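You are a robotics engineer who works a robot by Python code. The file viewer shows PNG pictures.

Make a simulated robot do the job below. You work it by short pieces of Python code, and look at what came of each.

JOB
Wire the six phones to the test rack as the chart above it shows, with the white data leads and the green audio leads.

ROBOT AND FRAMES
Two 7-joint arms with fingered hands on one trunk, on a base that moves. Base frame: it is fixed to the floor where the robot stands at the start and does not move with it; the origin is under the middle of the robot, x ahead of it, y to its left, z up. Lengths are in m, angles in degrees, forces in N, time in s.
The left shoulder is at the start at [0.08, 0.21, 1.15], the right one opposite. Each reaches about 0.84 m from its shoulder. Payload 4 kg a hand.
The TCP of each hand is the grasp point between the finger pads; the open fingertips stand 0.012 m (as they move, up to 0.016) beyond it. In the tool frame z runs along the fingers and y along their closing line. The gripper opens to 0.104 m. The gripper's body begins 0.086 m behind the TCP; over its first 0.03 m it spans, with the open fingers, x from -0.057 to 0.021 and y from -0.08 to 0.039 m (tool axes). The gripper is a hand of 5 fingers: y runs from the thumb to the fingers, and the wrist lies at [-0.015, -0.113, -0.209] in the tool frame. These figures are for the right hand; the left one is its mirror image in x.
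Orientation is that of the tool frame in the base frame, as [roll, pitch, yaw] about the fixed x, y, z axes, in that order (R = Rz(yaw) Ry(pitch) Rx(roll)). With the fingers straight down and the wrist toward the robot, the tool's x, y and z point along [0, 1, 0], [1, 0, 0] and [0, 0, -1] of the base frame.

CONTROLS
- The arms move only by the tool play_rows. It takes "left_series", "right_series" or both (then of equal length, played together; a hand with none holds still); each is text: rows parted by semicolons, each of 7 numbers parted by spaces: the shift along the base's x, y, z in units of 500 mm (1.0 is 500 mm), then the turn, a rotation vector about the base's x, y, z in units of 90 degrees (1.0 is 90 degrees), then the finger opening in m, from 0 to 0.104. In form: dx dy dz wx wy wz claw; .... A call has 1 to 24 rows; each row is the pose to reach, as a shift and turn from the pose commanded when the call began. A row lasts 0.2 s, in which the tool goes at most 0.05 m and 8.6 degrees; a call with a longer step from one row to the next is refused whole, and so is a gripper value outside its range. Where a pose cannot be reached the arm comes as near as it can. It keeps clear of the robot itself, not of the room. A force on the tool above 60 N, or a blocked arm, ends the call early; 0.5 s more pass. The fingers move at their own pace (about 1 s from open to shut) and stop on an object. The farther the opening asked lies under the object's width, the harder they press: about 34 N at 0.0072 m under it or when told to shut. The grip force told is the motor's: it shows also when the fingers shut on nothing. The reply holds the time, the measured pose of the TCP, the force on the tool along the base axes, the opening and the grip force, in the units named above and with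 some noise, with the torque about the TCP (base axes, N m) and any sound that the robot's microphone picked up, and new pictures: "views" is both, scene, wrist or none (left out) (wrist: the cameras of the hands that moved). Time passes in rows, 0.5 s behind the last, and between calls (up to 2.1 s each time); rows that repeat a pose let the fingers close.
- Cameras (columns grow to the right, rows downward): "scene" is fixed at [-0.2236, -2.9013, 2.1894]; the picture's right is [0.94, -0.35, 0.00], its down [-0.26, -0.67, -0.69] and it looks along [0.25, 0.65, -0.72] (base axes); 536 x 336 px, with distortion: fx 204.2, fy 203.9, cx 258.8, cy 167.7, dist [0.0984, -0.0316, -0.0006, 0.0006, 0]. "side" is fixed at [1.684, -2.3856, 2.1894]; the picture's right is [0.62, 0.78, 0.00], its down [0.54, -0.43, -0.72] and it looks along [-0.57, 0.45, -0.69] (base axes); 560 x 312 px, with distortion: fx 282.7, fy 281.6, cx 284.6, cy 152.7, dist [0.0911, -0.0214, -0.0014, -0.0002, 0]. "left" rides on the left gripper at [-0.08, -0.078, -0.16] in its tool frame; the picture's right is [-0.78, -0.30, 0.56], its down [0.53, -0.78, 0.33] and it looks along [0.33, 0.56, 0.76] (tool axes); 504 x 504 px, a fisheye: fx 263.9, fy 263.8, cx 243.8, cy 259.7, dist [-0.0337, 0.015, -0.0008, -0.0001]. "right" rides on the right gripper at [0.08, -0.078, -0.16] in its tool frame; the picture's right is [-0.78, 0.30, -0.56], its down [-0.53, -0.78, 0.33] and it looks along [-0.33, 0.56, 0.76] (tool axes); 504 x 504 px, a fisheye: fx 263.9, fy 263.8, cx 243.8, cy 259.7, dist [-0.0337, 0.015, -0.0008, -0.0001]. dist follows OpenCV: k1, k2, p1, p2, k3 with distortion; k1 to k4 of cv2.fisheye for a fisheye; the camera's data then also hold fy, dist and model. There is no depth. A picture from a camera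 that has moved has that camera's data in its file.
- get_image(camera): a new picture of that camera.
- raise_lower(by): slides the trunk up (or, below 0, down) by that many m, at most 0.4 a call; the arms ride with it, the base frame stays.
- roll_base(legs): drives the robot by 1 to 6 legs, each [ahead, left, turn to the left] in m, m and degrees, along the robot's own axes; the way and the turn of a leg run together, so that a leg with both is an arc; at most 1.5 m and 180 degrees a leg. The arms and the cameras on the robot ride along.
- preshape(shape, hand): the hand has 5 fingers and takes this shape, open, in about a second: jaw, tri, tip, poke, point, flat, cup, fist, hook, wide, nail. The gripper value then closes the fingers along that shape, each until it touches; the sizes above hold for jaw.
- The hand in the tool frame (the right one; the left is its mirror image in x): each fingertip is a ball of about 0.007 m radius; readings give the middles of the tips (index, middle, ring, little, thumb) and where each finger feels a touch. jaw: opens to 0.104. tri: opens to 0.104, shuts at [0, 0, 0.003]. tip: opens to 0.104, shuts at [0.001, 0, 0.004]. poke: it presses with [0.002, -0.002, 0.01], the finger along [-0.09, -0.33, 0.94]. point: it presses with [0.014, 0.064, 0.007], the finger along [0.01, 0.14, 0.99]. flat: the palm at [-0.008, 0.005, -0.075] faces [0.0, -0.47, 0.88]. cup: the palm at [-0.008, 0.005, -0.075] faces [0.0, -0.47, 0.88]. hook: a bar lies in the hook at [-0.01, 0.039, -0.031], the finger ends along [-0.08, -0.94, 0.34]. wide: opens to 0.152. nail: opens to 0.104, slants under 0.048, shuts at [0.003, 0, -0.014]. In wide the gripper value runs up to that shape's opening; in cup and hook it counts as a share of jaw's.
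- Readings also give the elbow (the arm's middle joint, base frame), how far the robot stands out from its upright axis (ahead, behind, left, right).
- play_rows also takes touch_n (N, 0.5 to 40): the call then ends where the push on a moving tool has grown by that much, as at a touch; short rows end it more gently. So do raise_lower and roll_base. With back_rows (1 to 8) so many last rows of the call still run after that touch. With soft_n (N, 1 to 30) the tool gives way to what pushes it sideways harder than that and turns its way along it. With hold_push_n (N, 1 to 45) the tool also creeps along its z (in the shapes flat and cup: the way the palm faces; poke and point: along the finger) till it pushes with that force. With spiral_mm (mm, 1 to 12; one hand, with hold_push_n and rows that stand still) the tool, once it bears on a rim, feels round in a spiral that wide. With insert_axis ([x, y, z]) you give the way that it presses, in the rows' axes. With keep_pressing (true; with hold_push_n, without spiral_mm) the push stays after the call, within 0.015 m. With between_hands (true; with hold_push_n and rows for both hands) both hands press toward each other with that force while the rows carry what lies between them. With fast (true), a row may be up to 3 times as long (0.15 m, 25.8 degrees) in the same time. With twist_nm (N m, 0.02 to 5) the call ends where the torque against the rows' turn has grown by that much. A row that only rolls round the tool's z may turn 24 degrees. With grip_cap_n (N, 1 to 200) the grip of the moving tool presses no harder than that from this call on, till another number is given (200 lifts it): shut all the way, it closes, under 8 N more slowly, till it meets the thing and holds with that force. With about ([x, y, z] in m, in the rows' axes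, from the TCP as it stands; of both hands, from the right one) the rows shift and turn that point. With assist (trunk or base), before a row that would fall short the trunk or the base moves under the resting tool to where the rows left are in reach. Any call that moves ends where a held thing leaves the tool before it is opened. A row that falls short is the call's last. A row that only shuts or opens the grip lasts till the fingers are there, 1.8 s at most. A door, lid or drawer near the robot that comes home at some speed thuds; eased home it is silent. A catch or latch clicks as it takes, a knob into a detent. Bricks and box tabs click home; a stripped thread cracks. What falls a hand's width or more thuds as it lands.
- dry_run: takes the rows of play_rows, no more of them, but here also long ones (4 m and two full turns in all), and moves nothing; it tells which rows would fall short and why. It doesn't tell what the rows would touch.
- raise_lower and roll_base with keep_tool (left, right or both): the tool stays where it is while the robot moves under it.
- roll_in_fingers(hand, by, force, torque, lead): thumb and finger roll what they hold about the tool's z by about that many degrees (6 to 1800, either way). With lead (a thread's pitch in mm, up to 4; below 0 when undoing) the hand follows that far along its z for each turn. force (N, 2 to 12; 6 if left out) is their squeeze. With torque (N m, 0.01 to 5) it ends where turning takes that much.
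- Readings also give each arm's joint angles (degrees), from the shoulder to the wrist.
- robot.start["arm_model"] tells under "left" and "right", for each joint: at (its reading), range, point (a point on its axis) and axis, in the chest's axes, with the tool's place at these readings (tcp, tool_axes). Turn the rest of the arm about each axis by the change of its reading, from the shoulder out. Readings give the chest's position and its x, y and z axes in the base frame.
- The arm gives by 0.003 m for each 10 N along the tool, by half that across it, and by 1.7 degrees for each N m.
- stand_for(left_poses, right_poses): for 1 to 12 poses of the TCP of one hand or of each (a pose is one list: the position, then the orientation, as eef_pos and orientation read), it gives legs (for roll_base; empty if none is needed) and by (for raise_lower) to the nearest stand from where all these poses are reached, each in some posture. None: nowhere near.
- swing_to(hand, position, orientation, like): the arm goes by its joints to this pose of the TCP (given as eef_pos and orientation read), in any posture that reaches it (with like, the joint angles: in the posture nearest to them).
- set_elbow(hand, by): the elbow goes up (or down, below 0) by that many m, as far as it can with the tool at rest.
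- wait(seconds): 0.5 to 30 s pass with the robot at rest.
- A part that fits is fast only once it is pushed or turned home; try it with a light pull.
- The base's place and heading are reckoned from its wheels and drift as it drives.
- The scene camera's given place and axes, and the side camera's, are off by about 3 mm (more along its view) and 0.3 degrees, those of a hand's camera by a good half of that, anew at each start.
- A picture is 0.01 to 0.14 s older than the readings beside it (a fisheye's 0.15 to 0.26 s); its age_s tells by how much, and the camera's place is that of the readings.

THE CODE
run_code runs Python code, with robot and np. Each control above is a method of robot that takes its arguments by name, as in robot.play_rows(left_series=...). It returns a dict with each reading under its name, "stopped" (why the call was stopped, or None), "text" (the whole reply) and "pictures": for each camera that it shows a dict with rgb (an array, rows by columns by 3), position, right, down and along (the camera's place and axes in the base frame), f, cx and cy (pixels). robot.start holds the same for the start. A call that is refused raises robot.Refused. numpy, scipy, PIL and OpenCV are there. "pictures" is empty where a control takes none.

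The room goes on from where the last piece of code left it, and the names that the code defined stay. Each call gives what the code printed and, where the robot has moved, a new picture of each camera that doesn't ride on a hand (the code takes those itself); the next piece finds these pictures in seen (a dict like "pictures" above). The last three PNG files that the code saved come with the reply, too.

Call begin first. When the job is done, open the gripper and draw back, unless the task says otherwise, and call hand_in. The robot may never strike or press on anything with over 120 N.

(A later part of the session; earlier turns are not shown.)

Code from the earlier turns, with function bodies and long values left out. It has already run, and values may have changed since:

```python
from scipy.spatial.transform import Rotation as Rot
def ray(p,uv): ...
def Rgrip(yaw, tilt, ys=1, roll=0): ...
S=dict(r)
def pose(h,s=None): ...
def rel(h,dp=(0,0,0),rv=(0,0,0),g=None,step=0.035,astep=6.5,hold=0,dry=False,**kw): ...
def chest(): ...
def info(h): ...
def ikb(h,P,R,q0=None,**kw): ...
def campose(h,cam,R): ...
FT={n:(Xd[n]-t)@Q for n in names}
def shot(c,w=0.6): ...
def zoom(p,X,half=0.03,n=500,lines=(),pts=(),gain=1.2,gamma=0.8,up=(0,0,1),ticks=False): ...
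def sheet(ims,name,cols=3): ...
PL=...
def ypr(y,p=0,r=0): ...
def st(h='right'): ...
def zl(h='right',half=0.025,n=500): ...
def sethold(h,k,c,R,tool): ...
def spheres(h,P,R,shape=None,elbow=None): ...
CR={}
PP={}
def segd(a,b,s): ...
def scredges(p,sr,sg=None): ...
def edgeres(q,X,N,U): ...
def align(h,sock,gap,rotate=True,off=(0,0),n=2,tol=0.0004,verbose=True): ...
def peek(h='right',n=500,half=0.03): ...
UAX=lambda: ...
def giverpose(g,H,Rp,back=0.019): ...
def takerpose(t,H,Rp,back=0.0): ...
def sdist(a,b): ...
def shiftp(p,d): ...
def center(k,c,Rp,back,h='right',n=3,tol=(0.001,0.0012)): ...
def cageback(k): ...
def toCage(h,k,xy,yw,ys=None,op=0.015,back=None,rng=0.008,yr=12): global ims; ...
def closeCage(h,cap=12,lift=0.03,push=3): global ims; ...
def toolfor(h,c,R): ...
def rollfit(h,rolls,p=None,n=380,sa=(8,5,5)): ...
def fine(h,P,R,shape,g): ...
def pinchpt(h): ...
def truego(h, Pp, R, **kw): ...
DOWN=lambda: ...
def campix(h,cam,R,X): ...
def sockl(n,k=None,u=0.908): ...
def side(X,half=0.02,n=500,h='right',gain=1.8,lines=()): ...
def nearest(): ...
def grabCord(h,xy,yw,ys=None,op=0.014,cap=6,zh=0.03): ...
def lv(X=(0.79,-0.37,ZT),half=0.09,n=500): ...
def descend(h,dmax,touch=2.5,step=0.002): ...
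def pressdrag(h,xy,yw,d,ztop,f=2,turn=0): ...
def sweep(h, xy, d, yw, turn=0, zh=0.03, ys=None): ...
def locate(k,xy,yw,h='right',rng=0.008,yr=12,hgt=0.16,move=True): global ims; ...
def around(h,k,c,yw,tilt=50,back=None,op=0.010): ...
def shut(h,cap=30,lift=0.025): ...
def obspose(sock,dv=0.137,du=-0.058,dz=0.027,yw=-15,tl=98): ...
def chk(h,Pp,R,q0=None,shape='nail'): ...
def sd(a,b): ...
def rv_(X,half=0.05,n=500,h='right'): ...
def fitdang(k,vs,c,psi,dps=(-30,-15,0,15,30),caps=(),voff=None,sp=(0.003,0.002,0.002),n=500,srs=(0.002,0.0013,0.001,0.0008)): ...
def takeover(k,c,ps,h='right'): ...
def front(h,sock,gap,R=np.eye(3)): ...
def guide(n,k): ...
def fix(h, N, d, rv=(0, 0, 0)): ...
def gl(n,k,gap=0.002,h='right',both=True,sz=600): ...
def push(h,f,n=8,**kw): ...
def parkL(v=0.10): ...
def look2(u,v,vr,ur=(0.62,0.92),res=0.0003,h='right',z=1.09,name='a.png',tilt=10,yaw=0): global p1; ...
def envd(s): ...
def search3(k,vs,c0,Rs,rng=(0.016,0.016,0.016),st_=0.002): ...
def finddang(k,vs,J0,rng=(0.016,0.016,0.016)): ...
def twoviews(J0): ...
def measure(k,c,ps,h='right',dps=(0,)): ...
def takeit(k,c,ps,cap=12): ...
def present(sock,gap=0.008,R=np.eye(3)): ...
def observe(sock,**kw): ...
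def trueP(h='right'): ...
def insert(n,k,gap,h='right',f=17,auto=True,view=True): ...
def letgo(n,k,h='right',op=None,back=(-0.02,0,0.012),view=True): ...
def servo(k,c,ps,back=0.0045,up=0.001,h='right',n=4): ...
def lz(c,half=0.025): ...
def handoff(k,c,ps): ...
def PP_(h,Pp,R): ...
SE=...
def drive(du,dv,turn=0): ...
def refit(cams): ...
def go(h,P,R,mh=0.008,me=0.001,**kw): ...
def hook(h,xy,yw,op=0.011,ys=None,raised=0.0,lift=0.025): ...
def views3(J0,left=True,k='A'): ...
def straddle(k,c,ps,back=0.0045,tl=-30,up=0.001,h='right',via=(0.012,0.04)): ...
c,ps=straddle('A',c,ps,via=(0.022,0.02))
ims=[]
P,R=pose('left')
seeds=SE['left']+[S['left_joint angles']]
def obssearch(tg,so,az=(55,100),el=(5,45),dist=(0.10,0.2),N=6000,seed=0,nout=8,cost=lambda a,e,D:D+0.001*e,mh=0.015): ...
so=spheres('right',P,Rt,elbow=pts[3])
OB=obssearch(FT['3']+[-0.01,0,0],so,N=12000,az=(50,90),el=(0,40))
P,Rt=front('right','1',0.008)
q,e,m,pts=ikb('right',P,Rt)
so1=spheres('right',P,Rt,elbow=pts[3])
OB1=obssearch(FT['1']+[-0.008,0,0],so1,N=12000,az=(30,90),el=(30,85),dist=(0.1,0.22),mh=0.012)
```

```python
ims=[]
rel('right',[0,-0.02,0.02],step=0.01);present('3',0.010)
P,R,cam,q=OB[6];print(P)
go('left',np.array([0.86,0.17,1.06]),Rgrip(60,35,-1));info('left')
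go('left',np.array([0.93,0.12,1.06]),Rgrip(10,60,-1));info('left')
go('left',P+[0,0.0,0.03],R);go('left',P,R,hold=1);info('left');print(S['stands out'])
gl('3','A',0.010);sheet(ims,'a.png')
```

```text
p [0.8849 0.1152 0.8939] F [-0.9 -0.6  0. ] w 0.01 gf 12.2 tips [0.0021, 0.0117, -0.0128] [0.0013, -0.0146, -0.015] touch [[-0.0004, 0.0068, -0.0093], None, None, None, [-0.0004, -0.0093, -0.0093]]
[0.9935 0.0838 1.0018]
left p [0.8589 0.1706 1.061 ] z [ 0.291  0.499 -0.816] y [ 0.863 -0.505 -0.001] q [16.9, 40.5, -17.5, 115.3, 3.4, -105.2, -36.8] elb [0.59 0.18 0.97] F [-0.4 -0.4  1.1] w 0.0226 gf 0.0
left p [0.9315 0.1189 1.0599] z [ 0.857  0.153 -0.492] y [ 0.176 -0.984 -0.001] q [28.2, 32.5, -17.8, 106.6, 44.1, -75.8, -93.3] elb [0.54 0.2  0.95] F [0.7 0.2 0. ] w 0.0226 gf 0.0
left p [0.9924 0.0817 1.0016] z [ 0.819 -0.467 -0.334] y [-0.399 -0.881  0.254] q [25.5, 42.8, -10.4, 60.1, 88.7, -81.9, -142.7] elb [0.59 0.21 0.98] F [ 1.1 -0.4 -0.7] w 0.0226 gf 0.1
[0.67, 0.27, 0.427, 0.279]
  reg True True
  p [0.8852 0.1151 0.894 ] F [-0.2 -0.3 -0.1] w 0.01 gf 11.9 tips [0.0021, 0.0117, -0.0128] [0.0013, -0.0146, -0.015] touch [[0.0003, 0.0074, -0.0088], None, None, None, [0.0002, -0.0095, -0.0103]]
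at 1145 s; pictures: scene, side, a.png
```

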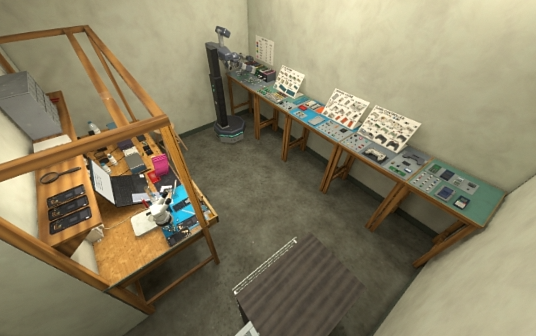

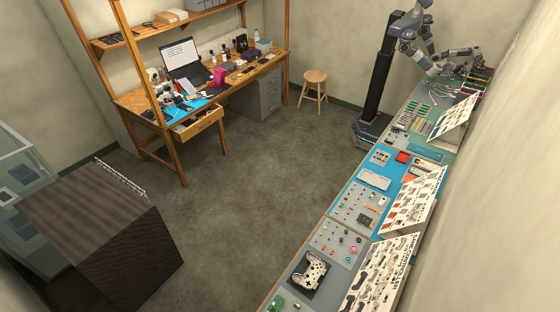

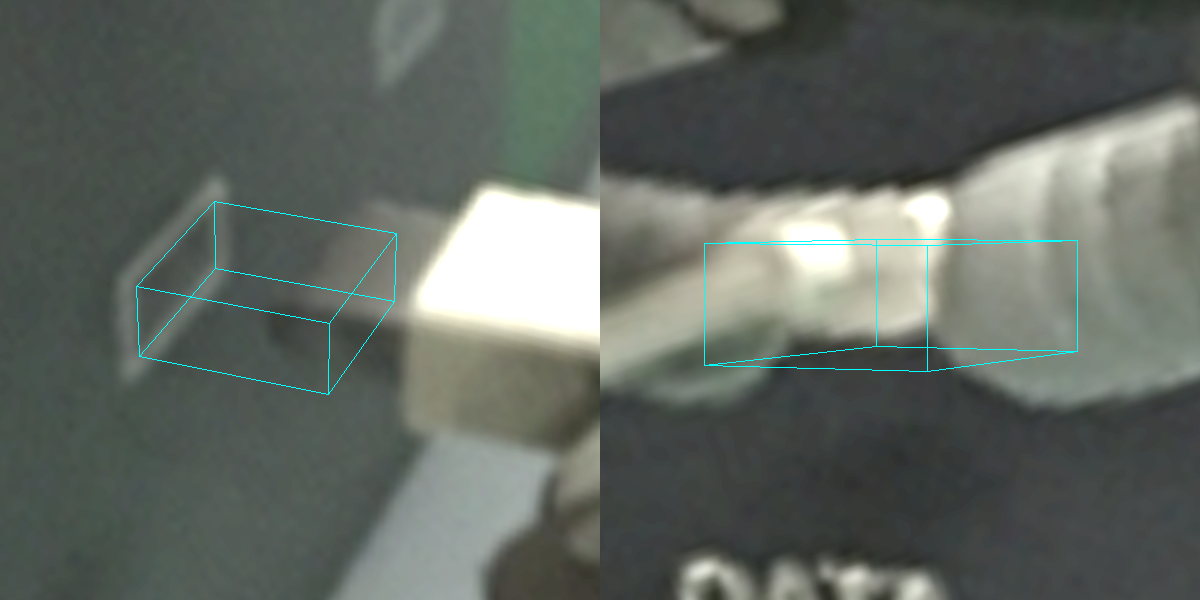

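```python
ims=[];fix('right',FT['3']+[-0.009,-0.001,0.001],(2,1.0,-0.9),(3,-3.4,0));gl('3','A',0.007);sheet(ims,'a.png')
```

```text
reg True True
  p [0.8876 0.1159 0.8933] F [ 0.2  0.1 -0.3] w 0.01 gf 11.9 tips [0.0021, 0.0117, -0.0128] [0.0013, -0.0146, -0.015] touch [[-0.0002, 0.0073, -0.0086], None, None, None, [-0.0003, -0.0094, -0.0096]]
at 1147 s; pictures: scene, side, a.png
```

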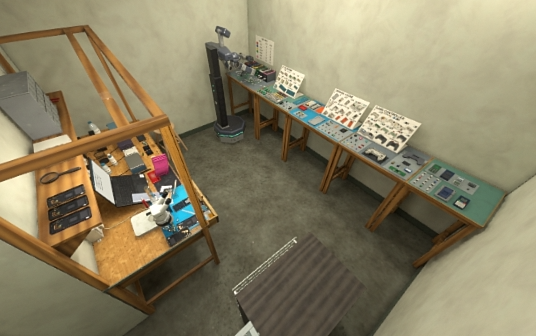

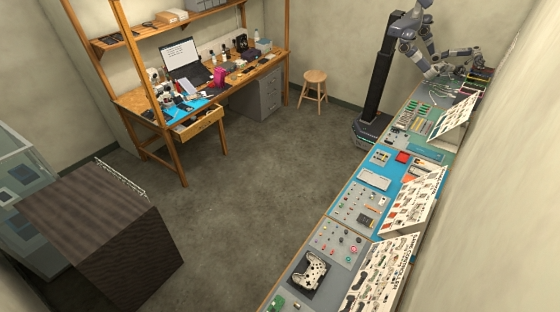

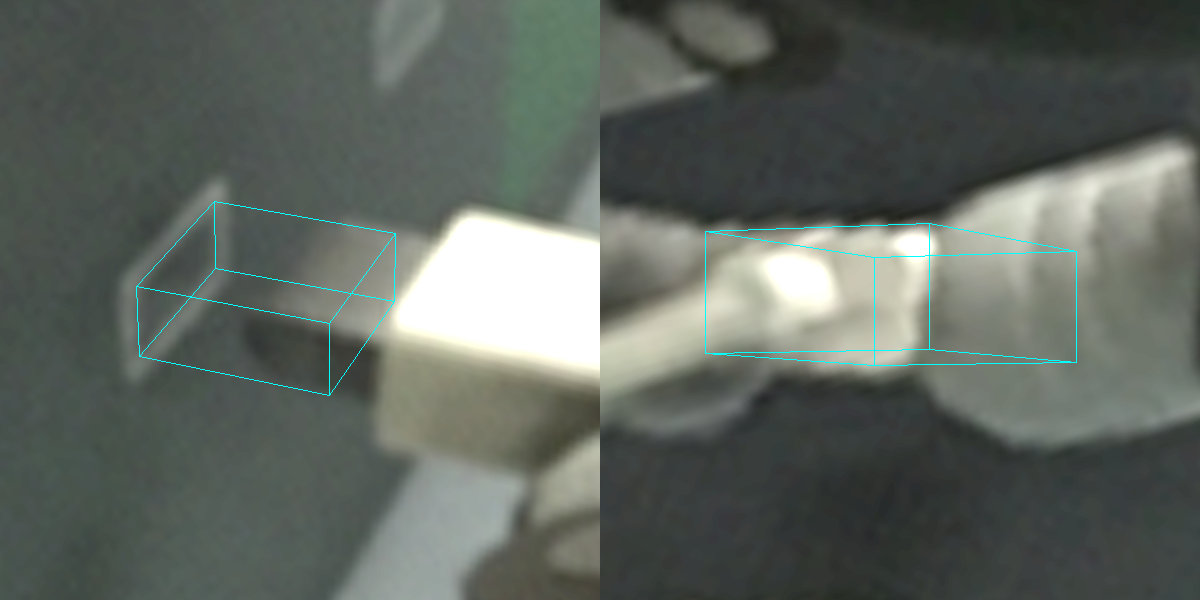

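```python
def record(n,k,gap,dv=0,dz=0,R=np.eye(3)): sethold('right',k,FT[n]+[-gap-PL[k]['l']-PL[k]['L']/2,dv,dz],R,gl.p['tool'])
record('3','A',0.0068,0.0002,-0.0002)
ims=[];P,R,cam,q=OB1[3];print(P)
go('left',pose('left')[0]+[0,0,0.05],pose('left')[1]);go('left',P,R,hold=1);info('left');print(S['stands out'])
rel('right',[-0.004,0,0]);P,Rt=front('right','1',0.008);go('right',P,Rt,step=0.01,hold=1);nearest();info('right')
align('right','1',0.003,n=2);gl('1','A',0.003);sheet(ims,'a.png')
```

```text
[1.0117 0.152  0.9953]
left p [1.0109 0.1525 0.9954] z [ 0.823 -0.127 -0.553] y [-0.29  -0.932 -0.218] q [31.6, 52.3, -22.6, 65.2, 65.9, -82.8, -133.1] elb [0.61 0.25 1.01] F [ 0.2 -0.1  0.1] w 0.0226 gf 0.0
[0.681, 0.27, 0.429, 0.279]
0.05446620654461958 77 92 [0.863 0.272 1.036 0.016] 60 [0.825 0.234 0.978 0.009]
right p [0.8862 0.2078 0.8932] z [ 0.899  0.013 -0.437] y [0.009 0.999 0.048] q [-26.1, 61.3, -86.3, 50.5, -14.3, -35.8, 19.1] elb [ 0.65 -0.2   1.06] F [ 0.4 -0.8 -0.3] w 0.01 gf 12.3
  align err mm [ 6.  -0.9  1.1] rot [0.  0.1 0.1] 
  align err mm [1.3 1.3 0.6] rot [0.  0.1 0.1] 
  align err mm [-2.1  1.4 -1.3] rot [-0.   0.   0.1] 
  reg True True
  p [0.8938 0.2062 0.895 ] F [ 0.2  0.  -0.3] w 0.01 gf 11.9 tips [0.0021, 0.0117, -0.0128] [0.0013, -0.0146, -0.015] touch [[0.0, 0.0073, -0.0094], None, None, None, [0.0002, -0.0091, -0.0096]]
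at 1156 s; pictures: scene, side, a.png
```

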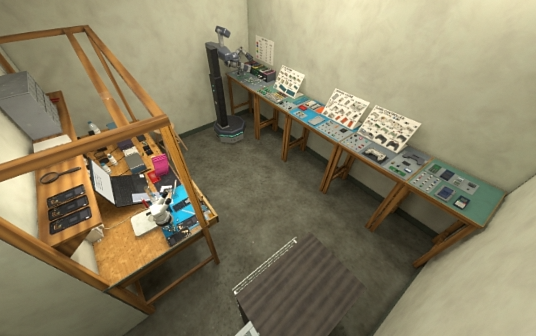

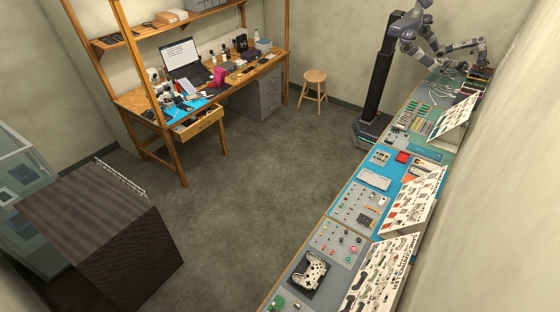

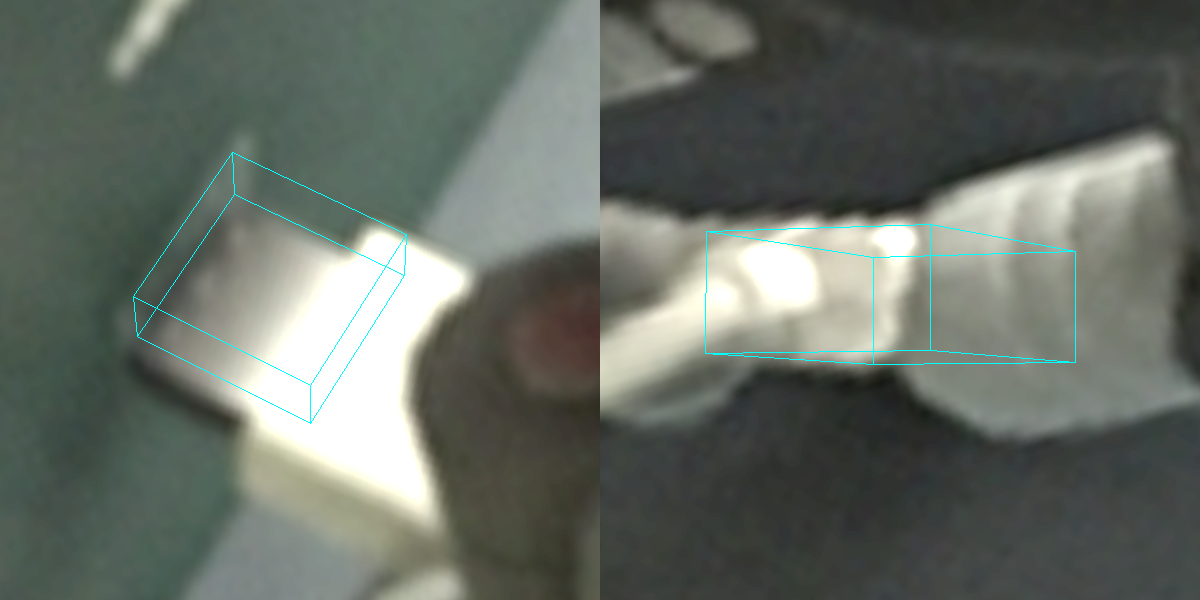

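```python
ims=[];fix('right',FT['1'],(-1,-2.5,0));gl('1','A',0.002);sheet(ims,'a.png')
```

```text
reg True True
  p [0.891  0.2047 0.8947] F [-0.  -0.  -0.4] w 0.01 gf 11.8 tips [0.0021, 0.0117, -0.0128] [0.0013, -0.0146, -0.015] touch [[0.0002, 0.0069, -0.0092], None, None, None, [0.0001, -0.0093, -0.0094]]
at 1158 s; pictures: scene, side, a.png
```

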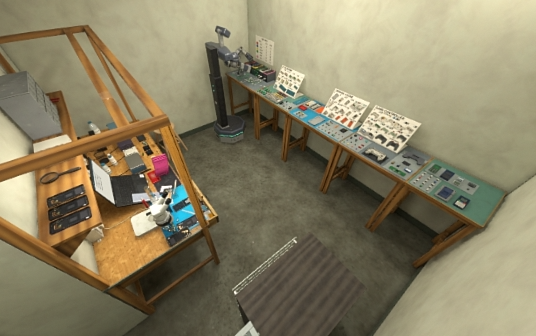

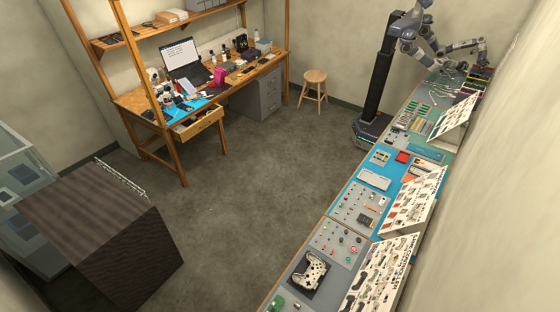

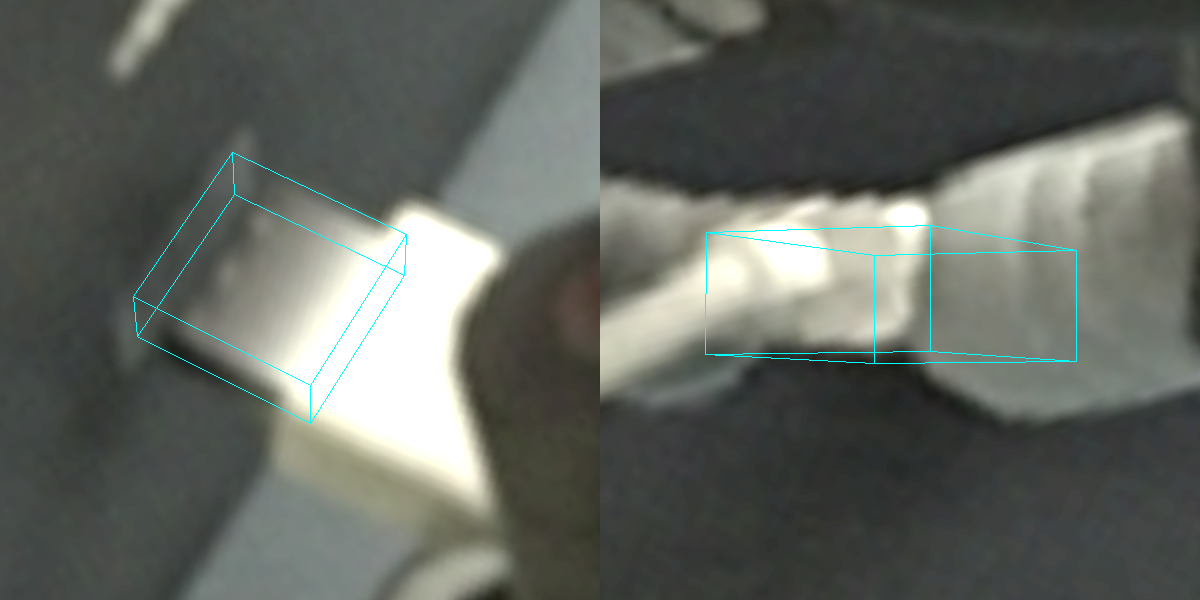

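```python
ims=[];fix('right',FT['1'],(0,-1.0,-1.2));gl('1','A',0.002);sheet(ims,'a.png')
```

```text
reg True True
  p [0.8929 0.2032 0.8935] F [ 0.2 -0.   0.1] w 0.01 gf 12.0 tips [0.0021, 0.0117, -0.0128] [0.0013, -0.0146, -0.015] touch [[0.0001, 0.0072, -0.0092], None, None, None, [-0.0009, -0.0091, -0.0103]]
at 1160 s; pictures: scene, side, a.png
```

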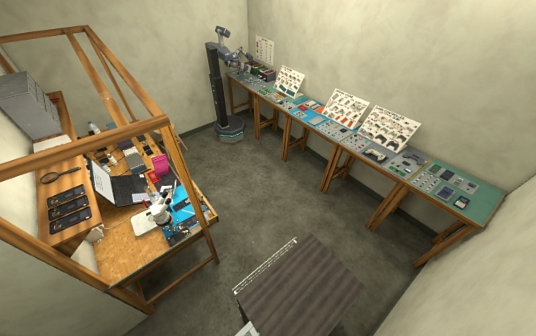

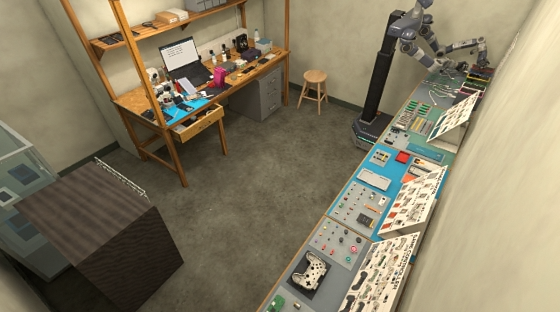

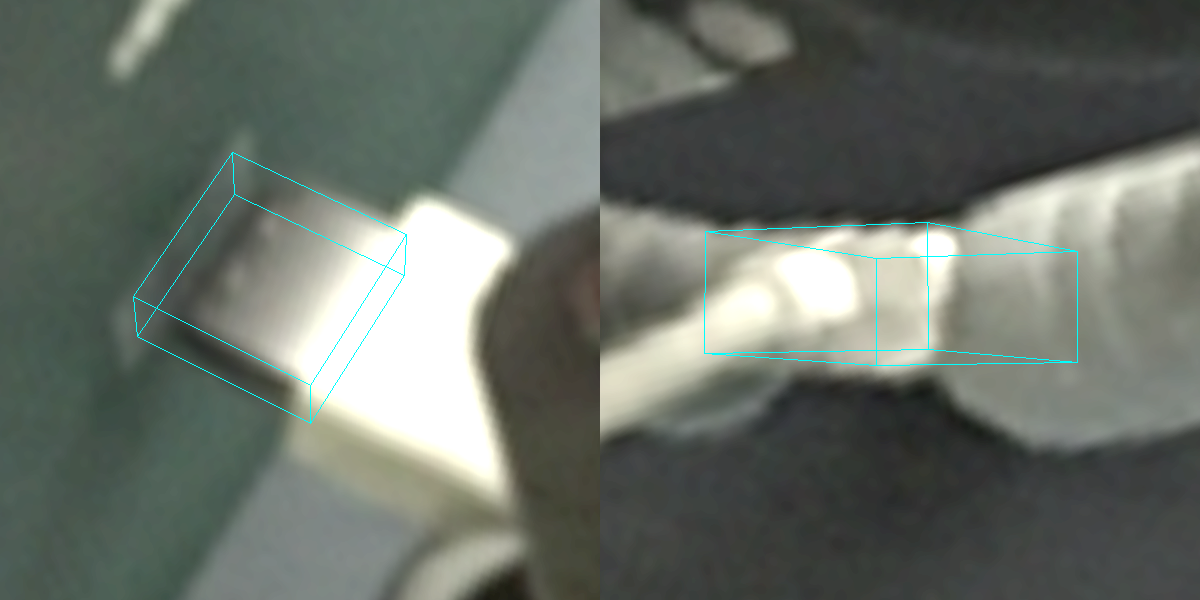

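```python
ims=[];ok=insert('1','A',0.002)
if ok: letgo('1','A')
sheet(ims,'a.png',2)
```

```text
push 2.5 moved mm [2.3 0.9 0.1] F [-0.6  0.  -0.5] w 0.01 gf 12.1
  push 6 moved mm [ 2.3  0.3 -0.9] F [-4.9 -0.4 -0.6] w 0.0088 gf 22.3
  advance [ 4.4  1.2 -0.5] gap 2.0
  reg True False
  p [0.8975 0.2043 0.8927] F [-5.7 -0.1 -0.7] w 0.0088 gf 21.9 tips [0.004, 0.0112, -0.0133] [0.0031, -0.0134, -0.014] touch [[0.0008, 0.0076, -0.0089], None, None, None, [-0.0001, -0.0091, -0.008]]
  push 17 moved mm [3.4 0.4 0.2] F [-15.1  -4.   -0.5] w 0.0095 gf 30.0
  advance [ 7.8  1.6 -0.3]
at 1169 s; pictures: scene, side, a.png
```

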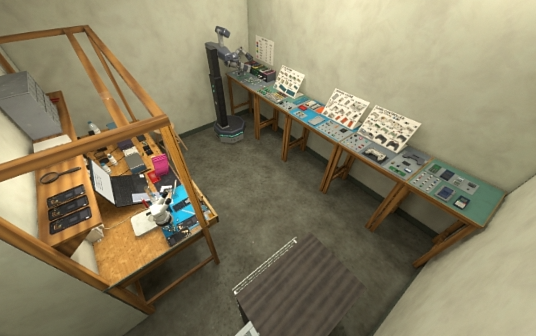

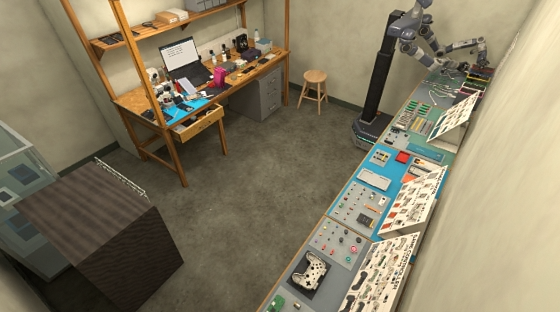

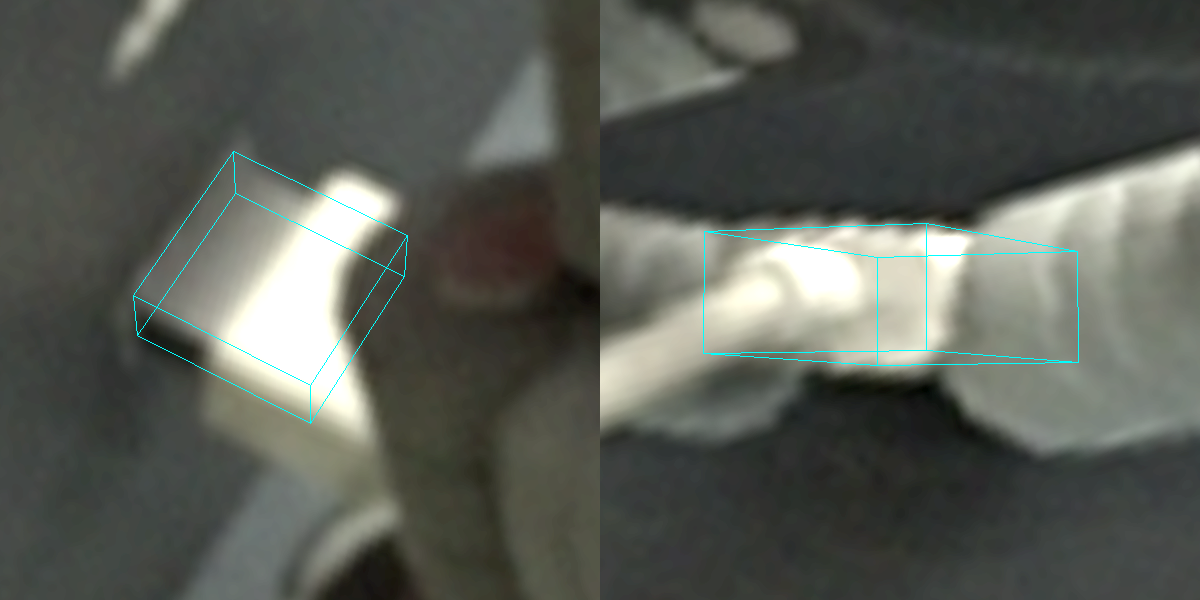

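```python
ims=[];gl('1','A',-0.006)
r=rel('right',[0,-0.0012,0],step=0.0004,hold=8,hold_push_n=19,insert_axis=UAX());st();gl('1','A',-0.009)
if 'snap' in r['text']: letgo('1','A')
sheet(ims,'a.png',2)
```

```text
reg True False
  p [0.9008 0.2047 0.8929] F [-16.5  -3.9  -0.6] w 0.0095 gf 29.6 tips [0.0042, 0.0123, -0.0126] [0.0047, -0.0151, -0.0155] touch [[0.0006, 0.0066, -0.0096], None, None, None, [0.0001, -0.0095, -0.0074]]
  > heard: snap
  p [0.9072 0.2051 0.8944] F [-16.7  -4.    0.3] w 0.009 gf 30.2 tips [0.0041, 0.0116, -0.0138] [0.0047, -0.0151, -0.0155] touch [[0.0003, 0.0057, -0.0085], None, None, None, [0.0006, -0.0098, -0.0079]]
  reg True False
  p [0.9073 0.2051 0.8945] F [-19.2  -5.4   0.7] w 0.009 gf 29.7 tips [0.0041, 0.0116, -0.0138] [0.0053, -0.0153, -0.0147] touch [[0.0002, 0.0059, -0.0086], None, None, None, [0.0014, -0.01, -0.0076]]
  push 1 moved mm [-1.1 -1.3 -1.1] F [-4.2  1.3 -0.7] w 0.0089 gf 11.9
  p [0.906  0.2023 0.8939] F [-0.5  0.9 -0.1] w 0.0199 gf 0.1 tips [0.0032, 0.0173, -0.0147] [0.0027, -0.0186, -0.0154] touch None
  reg True True
  p [0.8869 0.2029 0.9057] F [-0.2 -0.5  0.5] w 0.0199 gf 0.1 tips [0.0032, 0.0173, -0.0147] [0.0027, -0.0186, -0.0154] touch None
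at 1179 s; pictures: scene, side, a.png
```

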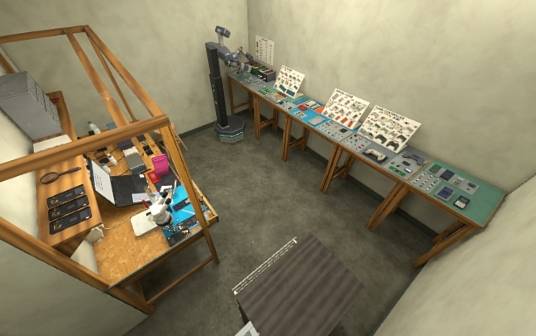

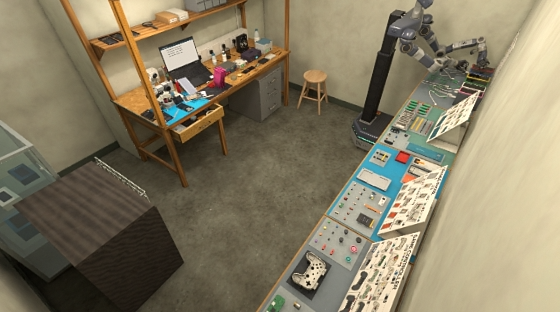

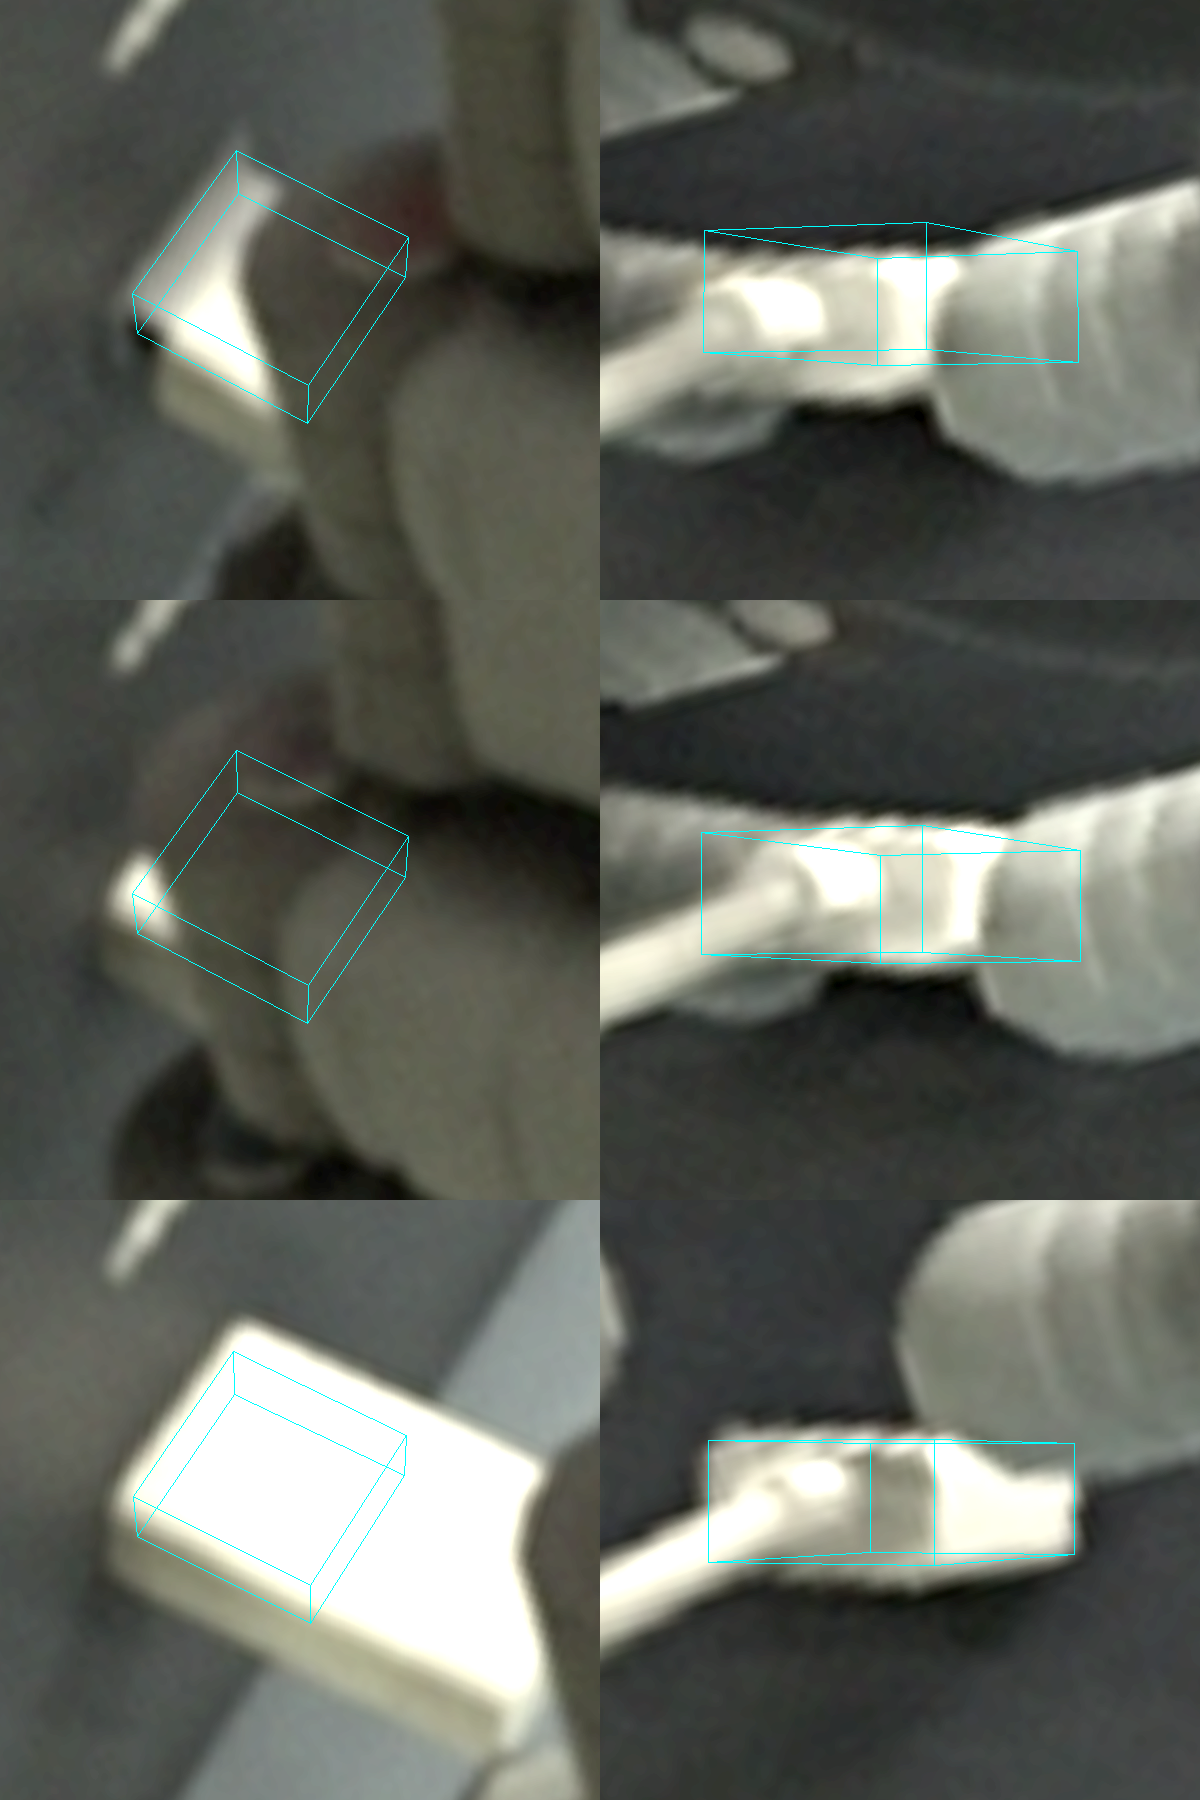

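```python
def parkR(v=-0.15):
    P,R=pose('right');go('right',np.array([min(P[0],0.85),P[1]-0.04,max(P[2],0.96)]),R,mh=0.004);truego('right',[0.80,v,1.0],Rgrip(-10,25,1),g=0.03)
parkR(-0.05)
go('left',np.array([0.93,0.14,1.05]),Rgrip(10,55,-1));go('left',np.array([0.87,0.19,1.02]),Rgrip(50,30,-1))
look2(0.73,0.19,(0.02,0.34),(0.62,0.92),0.0003,h='left',z=1.10,tilt=10,yaw=50);info('left')
```

```text
clear right {'plugs': 0.011}
  elbow -> [0.62 0.23 1.  ]
reg left 8 12 dTCP mm [-1.5  3.1  0.3] drot [-0.02 -0.01  0.17] med 0.39
left p [0.8573 0.2209 0.955 ] z [ 0.114  0.133 -0.985] y [ 0.766 -0.643  0.002] q [26.1, 34.6, -1.0, 96.9, 30.0, -102.6, -52.7] elb [0.56 0.19 0.95] F [-0.  -0.1  0.5] w 0.0226 gf 0.0
at 1188 s; pictures: scene, side, a.png
```

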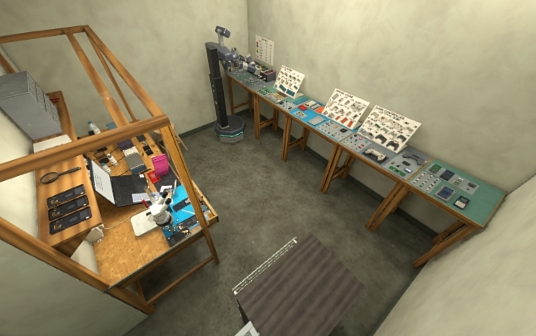

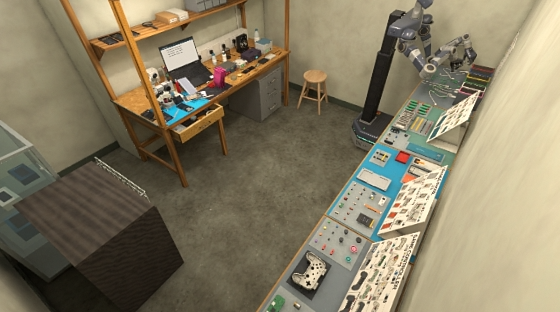

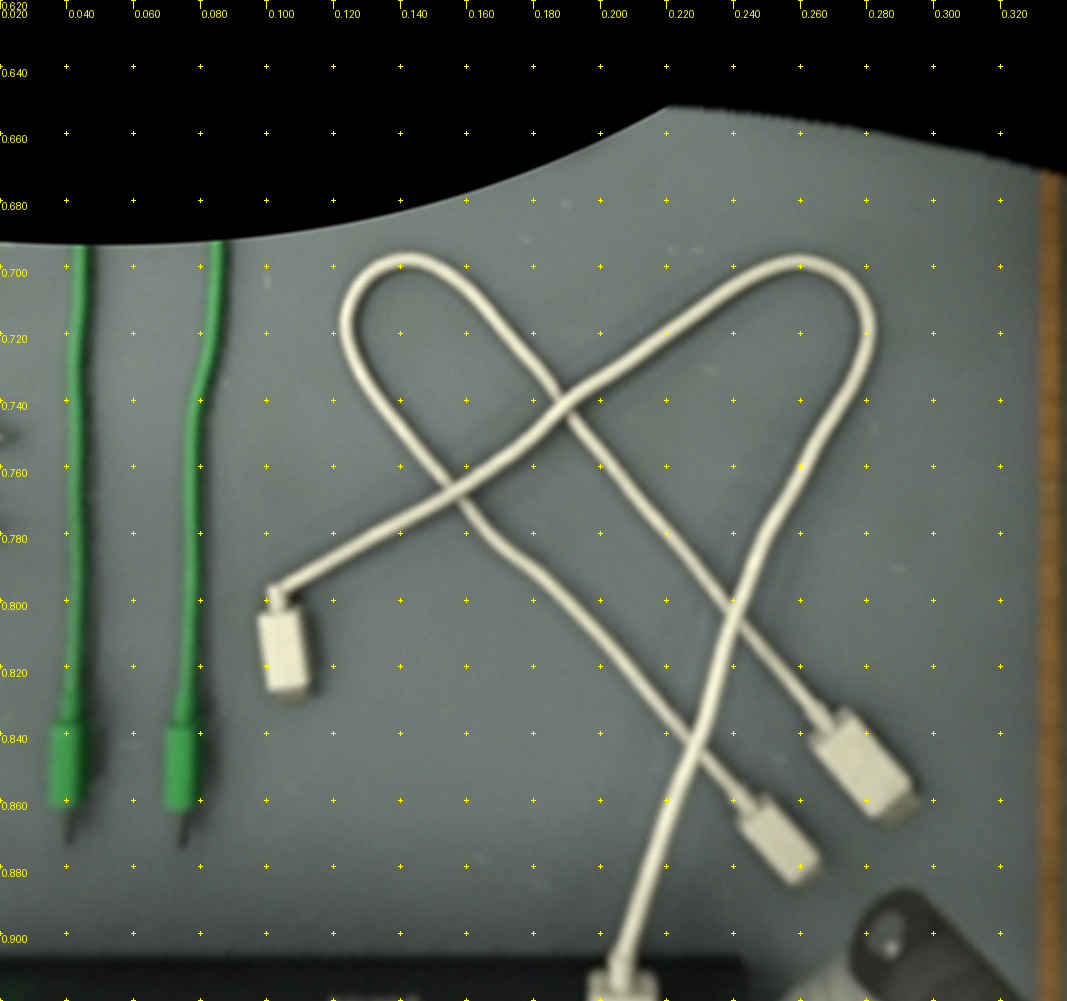

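```python
ims=[]
hook('left',(0.781,0.2195),60,lift=0.012);print(S['stands out'])
truego('left',[0.795,0.165,0.873],Rgrip(20,0,-1),step=0.008,astep=4,hold=1);st('left')
rv_([0.81,0.19,0.865],0.09)
sheet(ims,'a.png')
```

```text
hook err mm [0.2 3.2 0. ] True
  p [0.7848 0.2201 0.8444] F [-0.8 -0.6  2.4] w 0.0117 gf 0.0 tips [-0.0039, 0.0133, -0.0137] [-0.0029, -0.0127, -0.015] touch [[-0.0056, 0.0161, -0.0073], None, None, None, [-0.0004, -0.0096, -0.0074]]
  p [0.7847 0.2199 0.8447] F [-0.1  0.7  2.9] w 0.0 gf 5.6 tips [-0.0048, 0.0038, -0.0138] [-0.0031, -0.0098, -0.0145] touch [[-0.0078, 0.0065, -0.007], None, None, None, None]
[0.514, 0.27, 0.434, 0.416]
  p [0.7988 0.1644 0.8577] F [ 0.   0.  -1.1] w 0.0 gf 5.5 tips [-0.0048, 0.0038, -0.0138] [-0.0035, -0.0089, -0.0148] touch None
at 1203 s; pictures: scene, side, a.png
```

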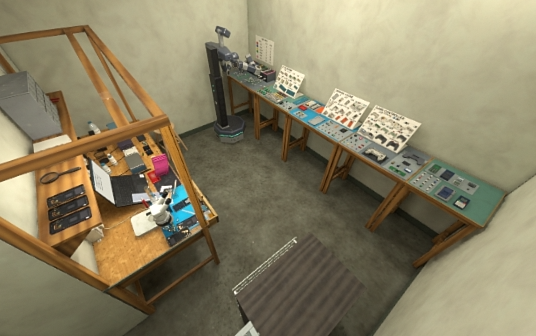

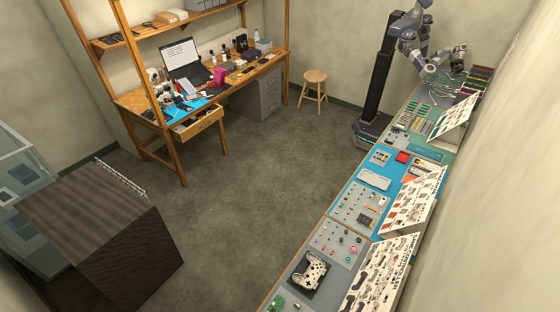

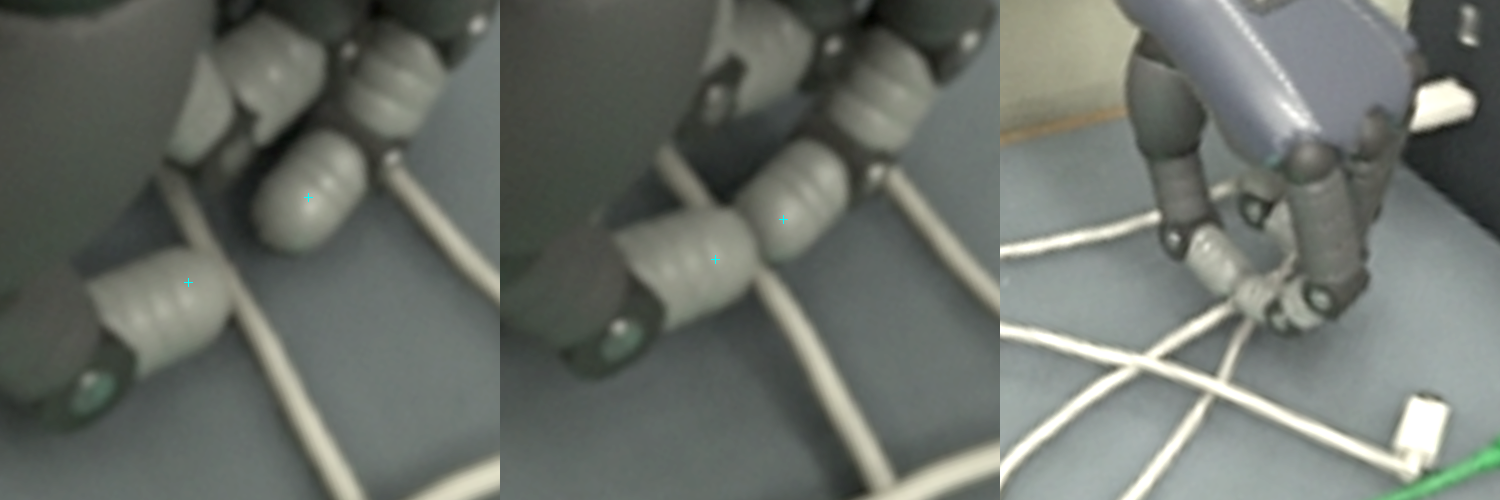

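```python
ims=[];truego('right',[0.80,-0.09,1.0],Rgrip(-10,25,1),g=0.03)
truego('left',[0.79,0.135,0.885],Rgrip(-10,15,-1),step=0.008,astep=4)
E=np.array([0.757,0.135,0.915]);truego('left',E,Rgrip(-30,42,-1),step=0.008,astep=4,hold=2);info('left');J0=E+[0.05,-0.03,0.015]
rv_(J0,0.08);sheet(ims,'a.png')
```

```text
left p [0.7684 0.1275 0.9071] z [ 0.577 -0.337 -0.744] y [-0.497 -0.868  0.008] q [40.9, 18.7, -12.8, 98.8, 65.3, -115.8, -130.1] elb [0.47 0.18 0.92] F [-0.1  0.1 -0.2] w 0.0 gf 5.9
at 1210 s; pictures: scene, side, a.png
```

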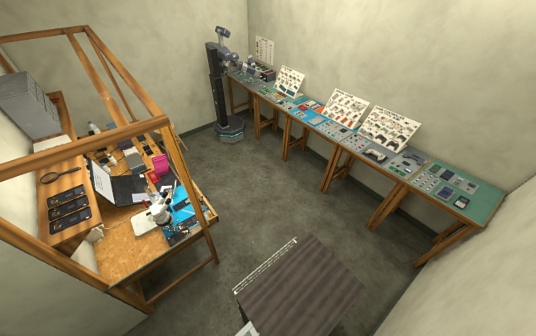

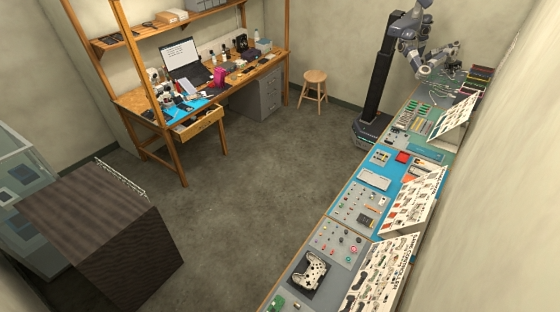

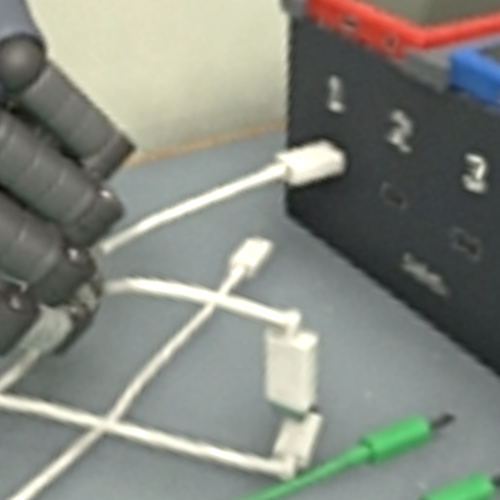

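```python
ims=[];J0=E+[0.055,-0.035,-0.005]
vs=views3(J0,left=False);c,ps=finddang('A',vs,J0,rng=(0.02,0.02,0.02));ims+=[zoom(v,c,0.05,500,gain=1.3) for v in vs];Z=ims[-2:];sheet(ims,'a.png',2)
```

```text
clear right {'rack': 0.017}
  reg [True, True]
  search [(65.1, 0), (63.7, 15), (62.3, 45), (61.8, 30)]
  dang [0.8109 0.0907 0.8841] psi 15.2 axis [ 0.002 -0.007 -1.   ] inl 151 / 193
at 1214 s; pictures: scene, side, a.png
```

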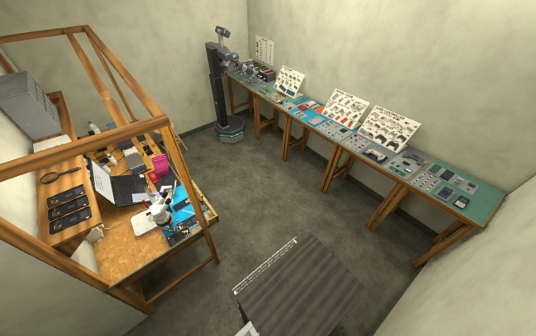

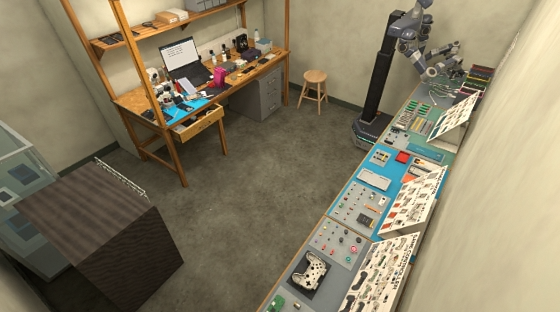

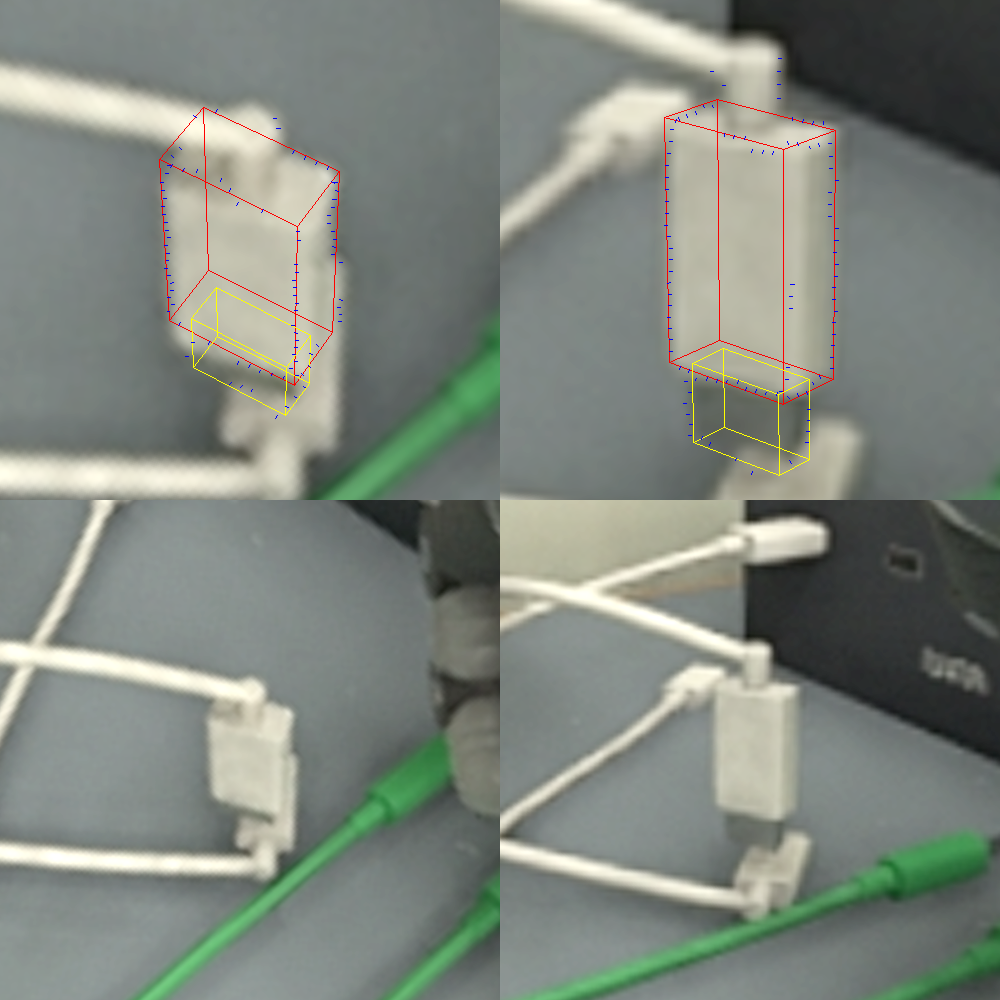

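```python
ims=[];rel('right',[-0.01,-0.06,0.03])
E=np.array([0.727,0.13,0.94]);truego('left',E,Rgrip(-38,42,-1),step=0.008,astep=4,hold=2);info('left');J0=E+[0.047,-0.052,-0.012]
vs=views3(J0,left=False);c,ps=finddang('A',vs,J0,rng=(0.02,0.02,0.02));sheet(ims,'a.png',2)
```

```text
left p [0.7373 0.1241 0.9326] z [ 0.524 -0.412 -0.745] y [-0.616 -0.788  0.003] q [64.2, 25.4, -41.6, 102.1, 80.1, -115.2, -126.1] elb [0.46 0.24 0.93] F [-0.2 -0.3  0.4] w 0.0 gf 6.2
  reg [True, True]
  search [(68.9, 30), (67.6, 45), (67.6, 15), (63.9, 60)]
  dang [0.7784 0.0871 0.8971] psi 28.1 axis [-0.011 -0.011 -1.   ] inl 174 / 195
at 1223 s; pictures: scene, side, a.png
```

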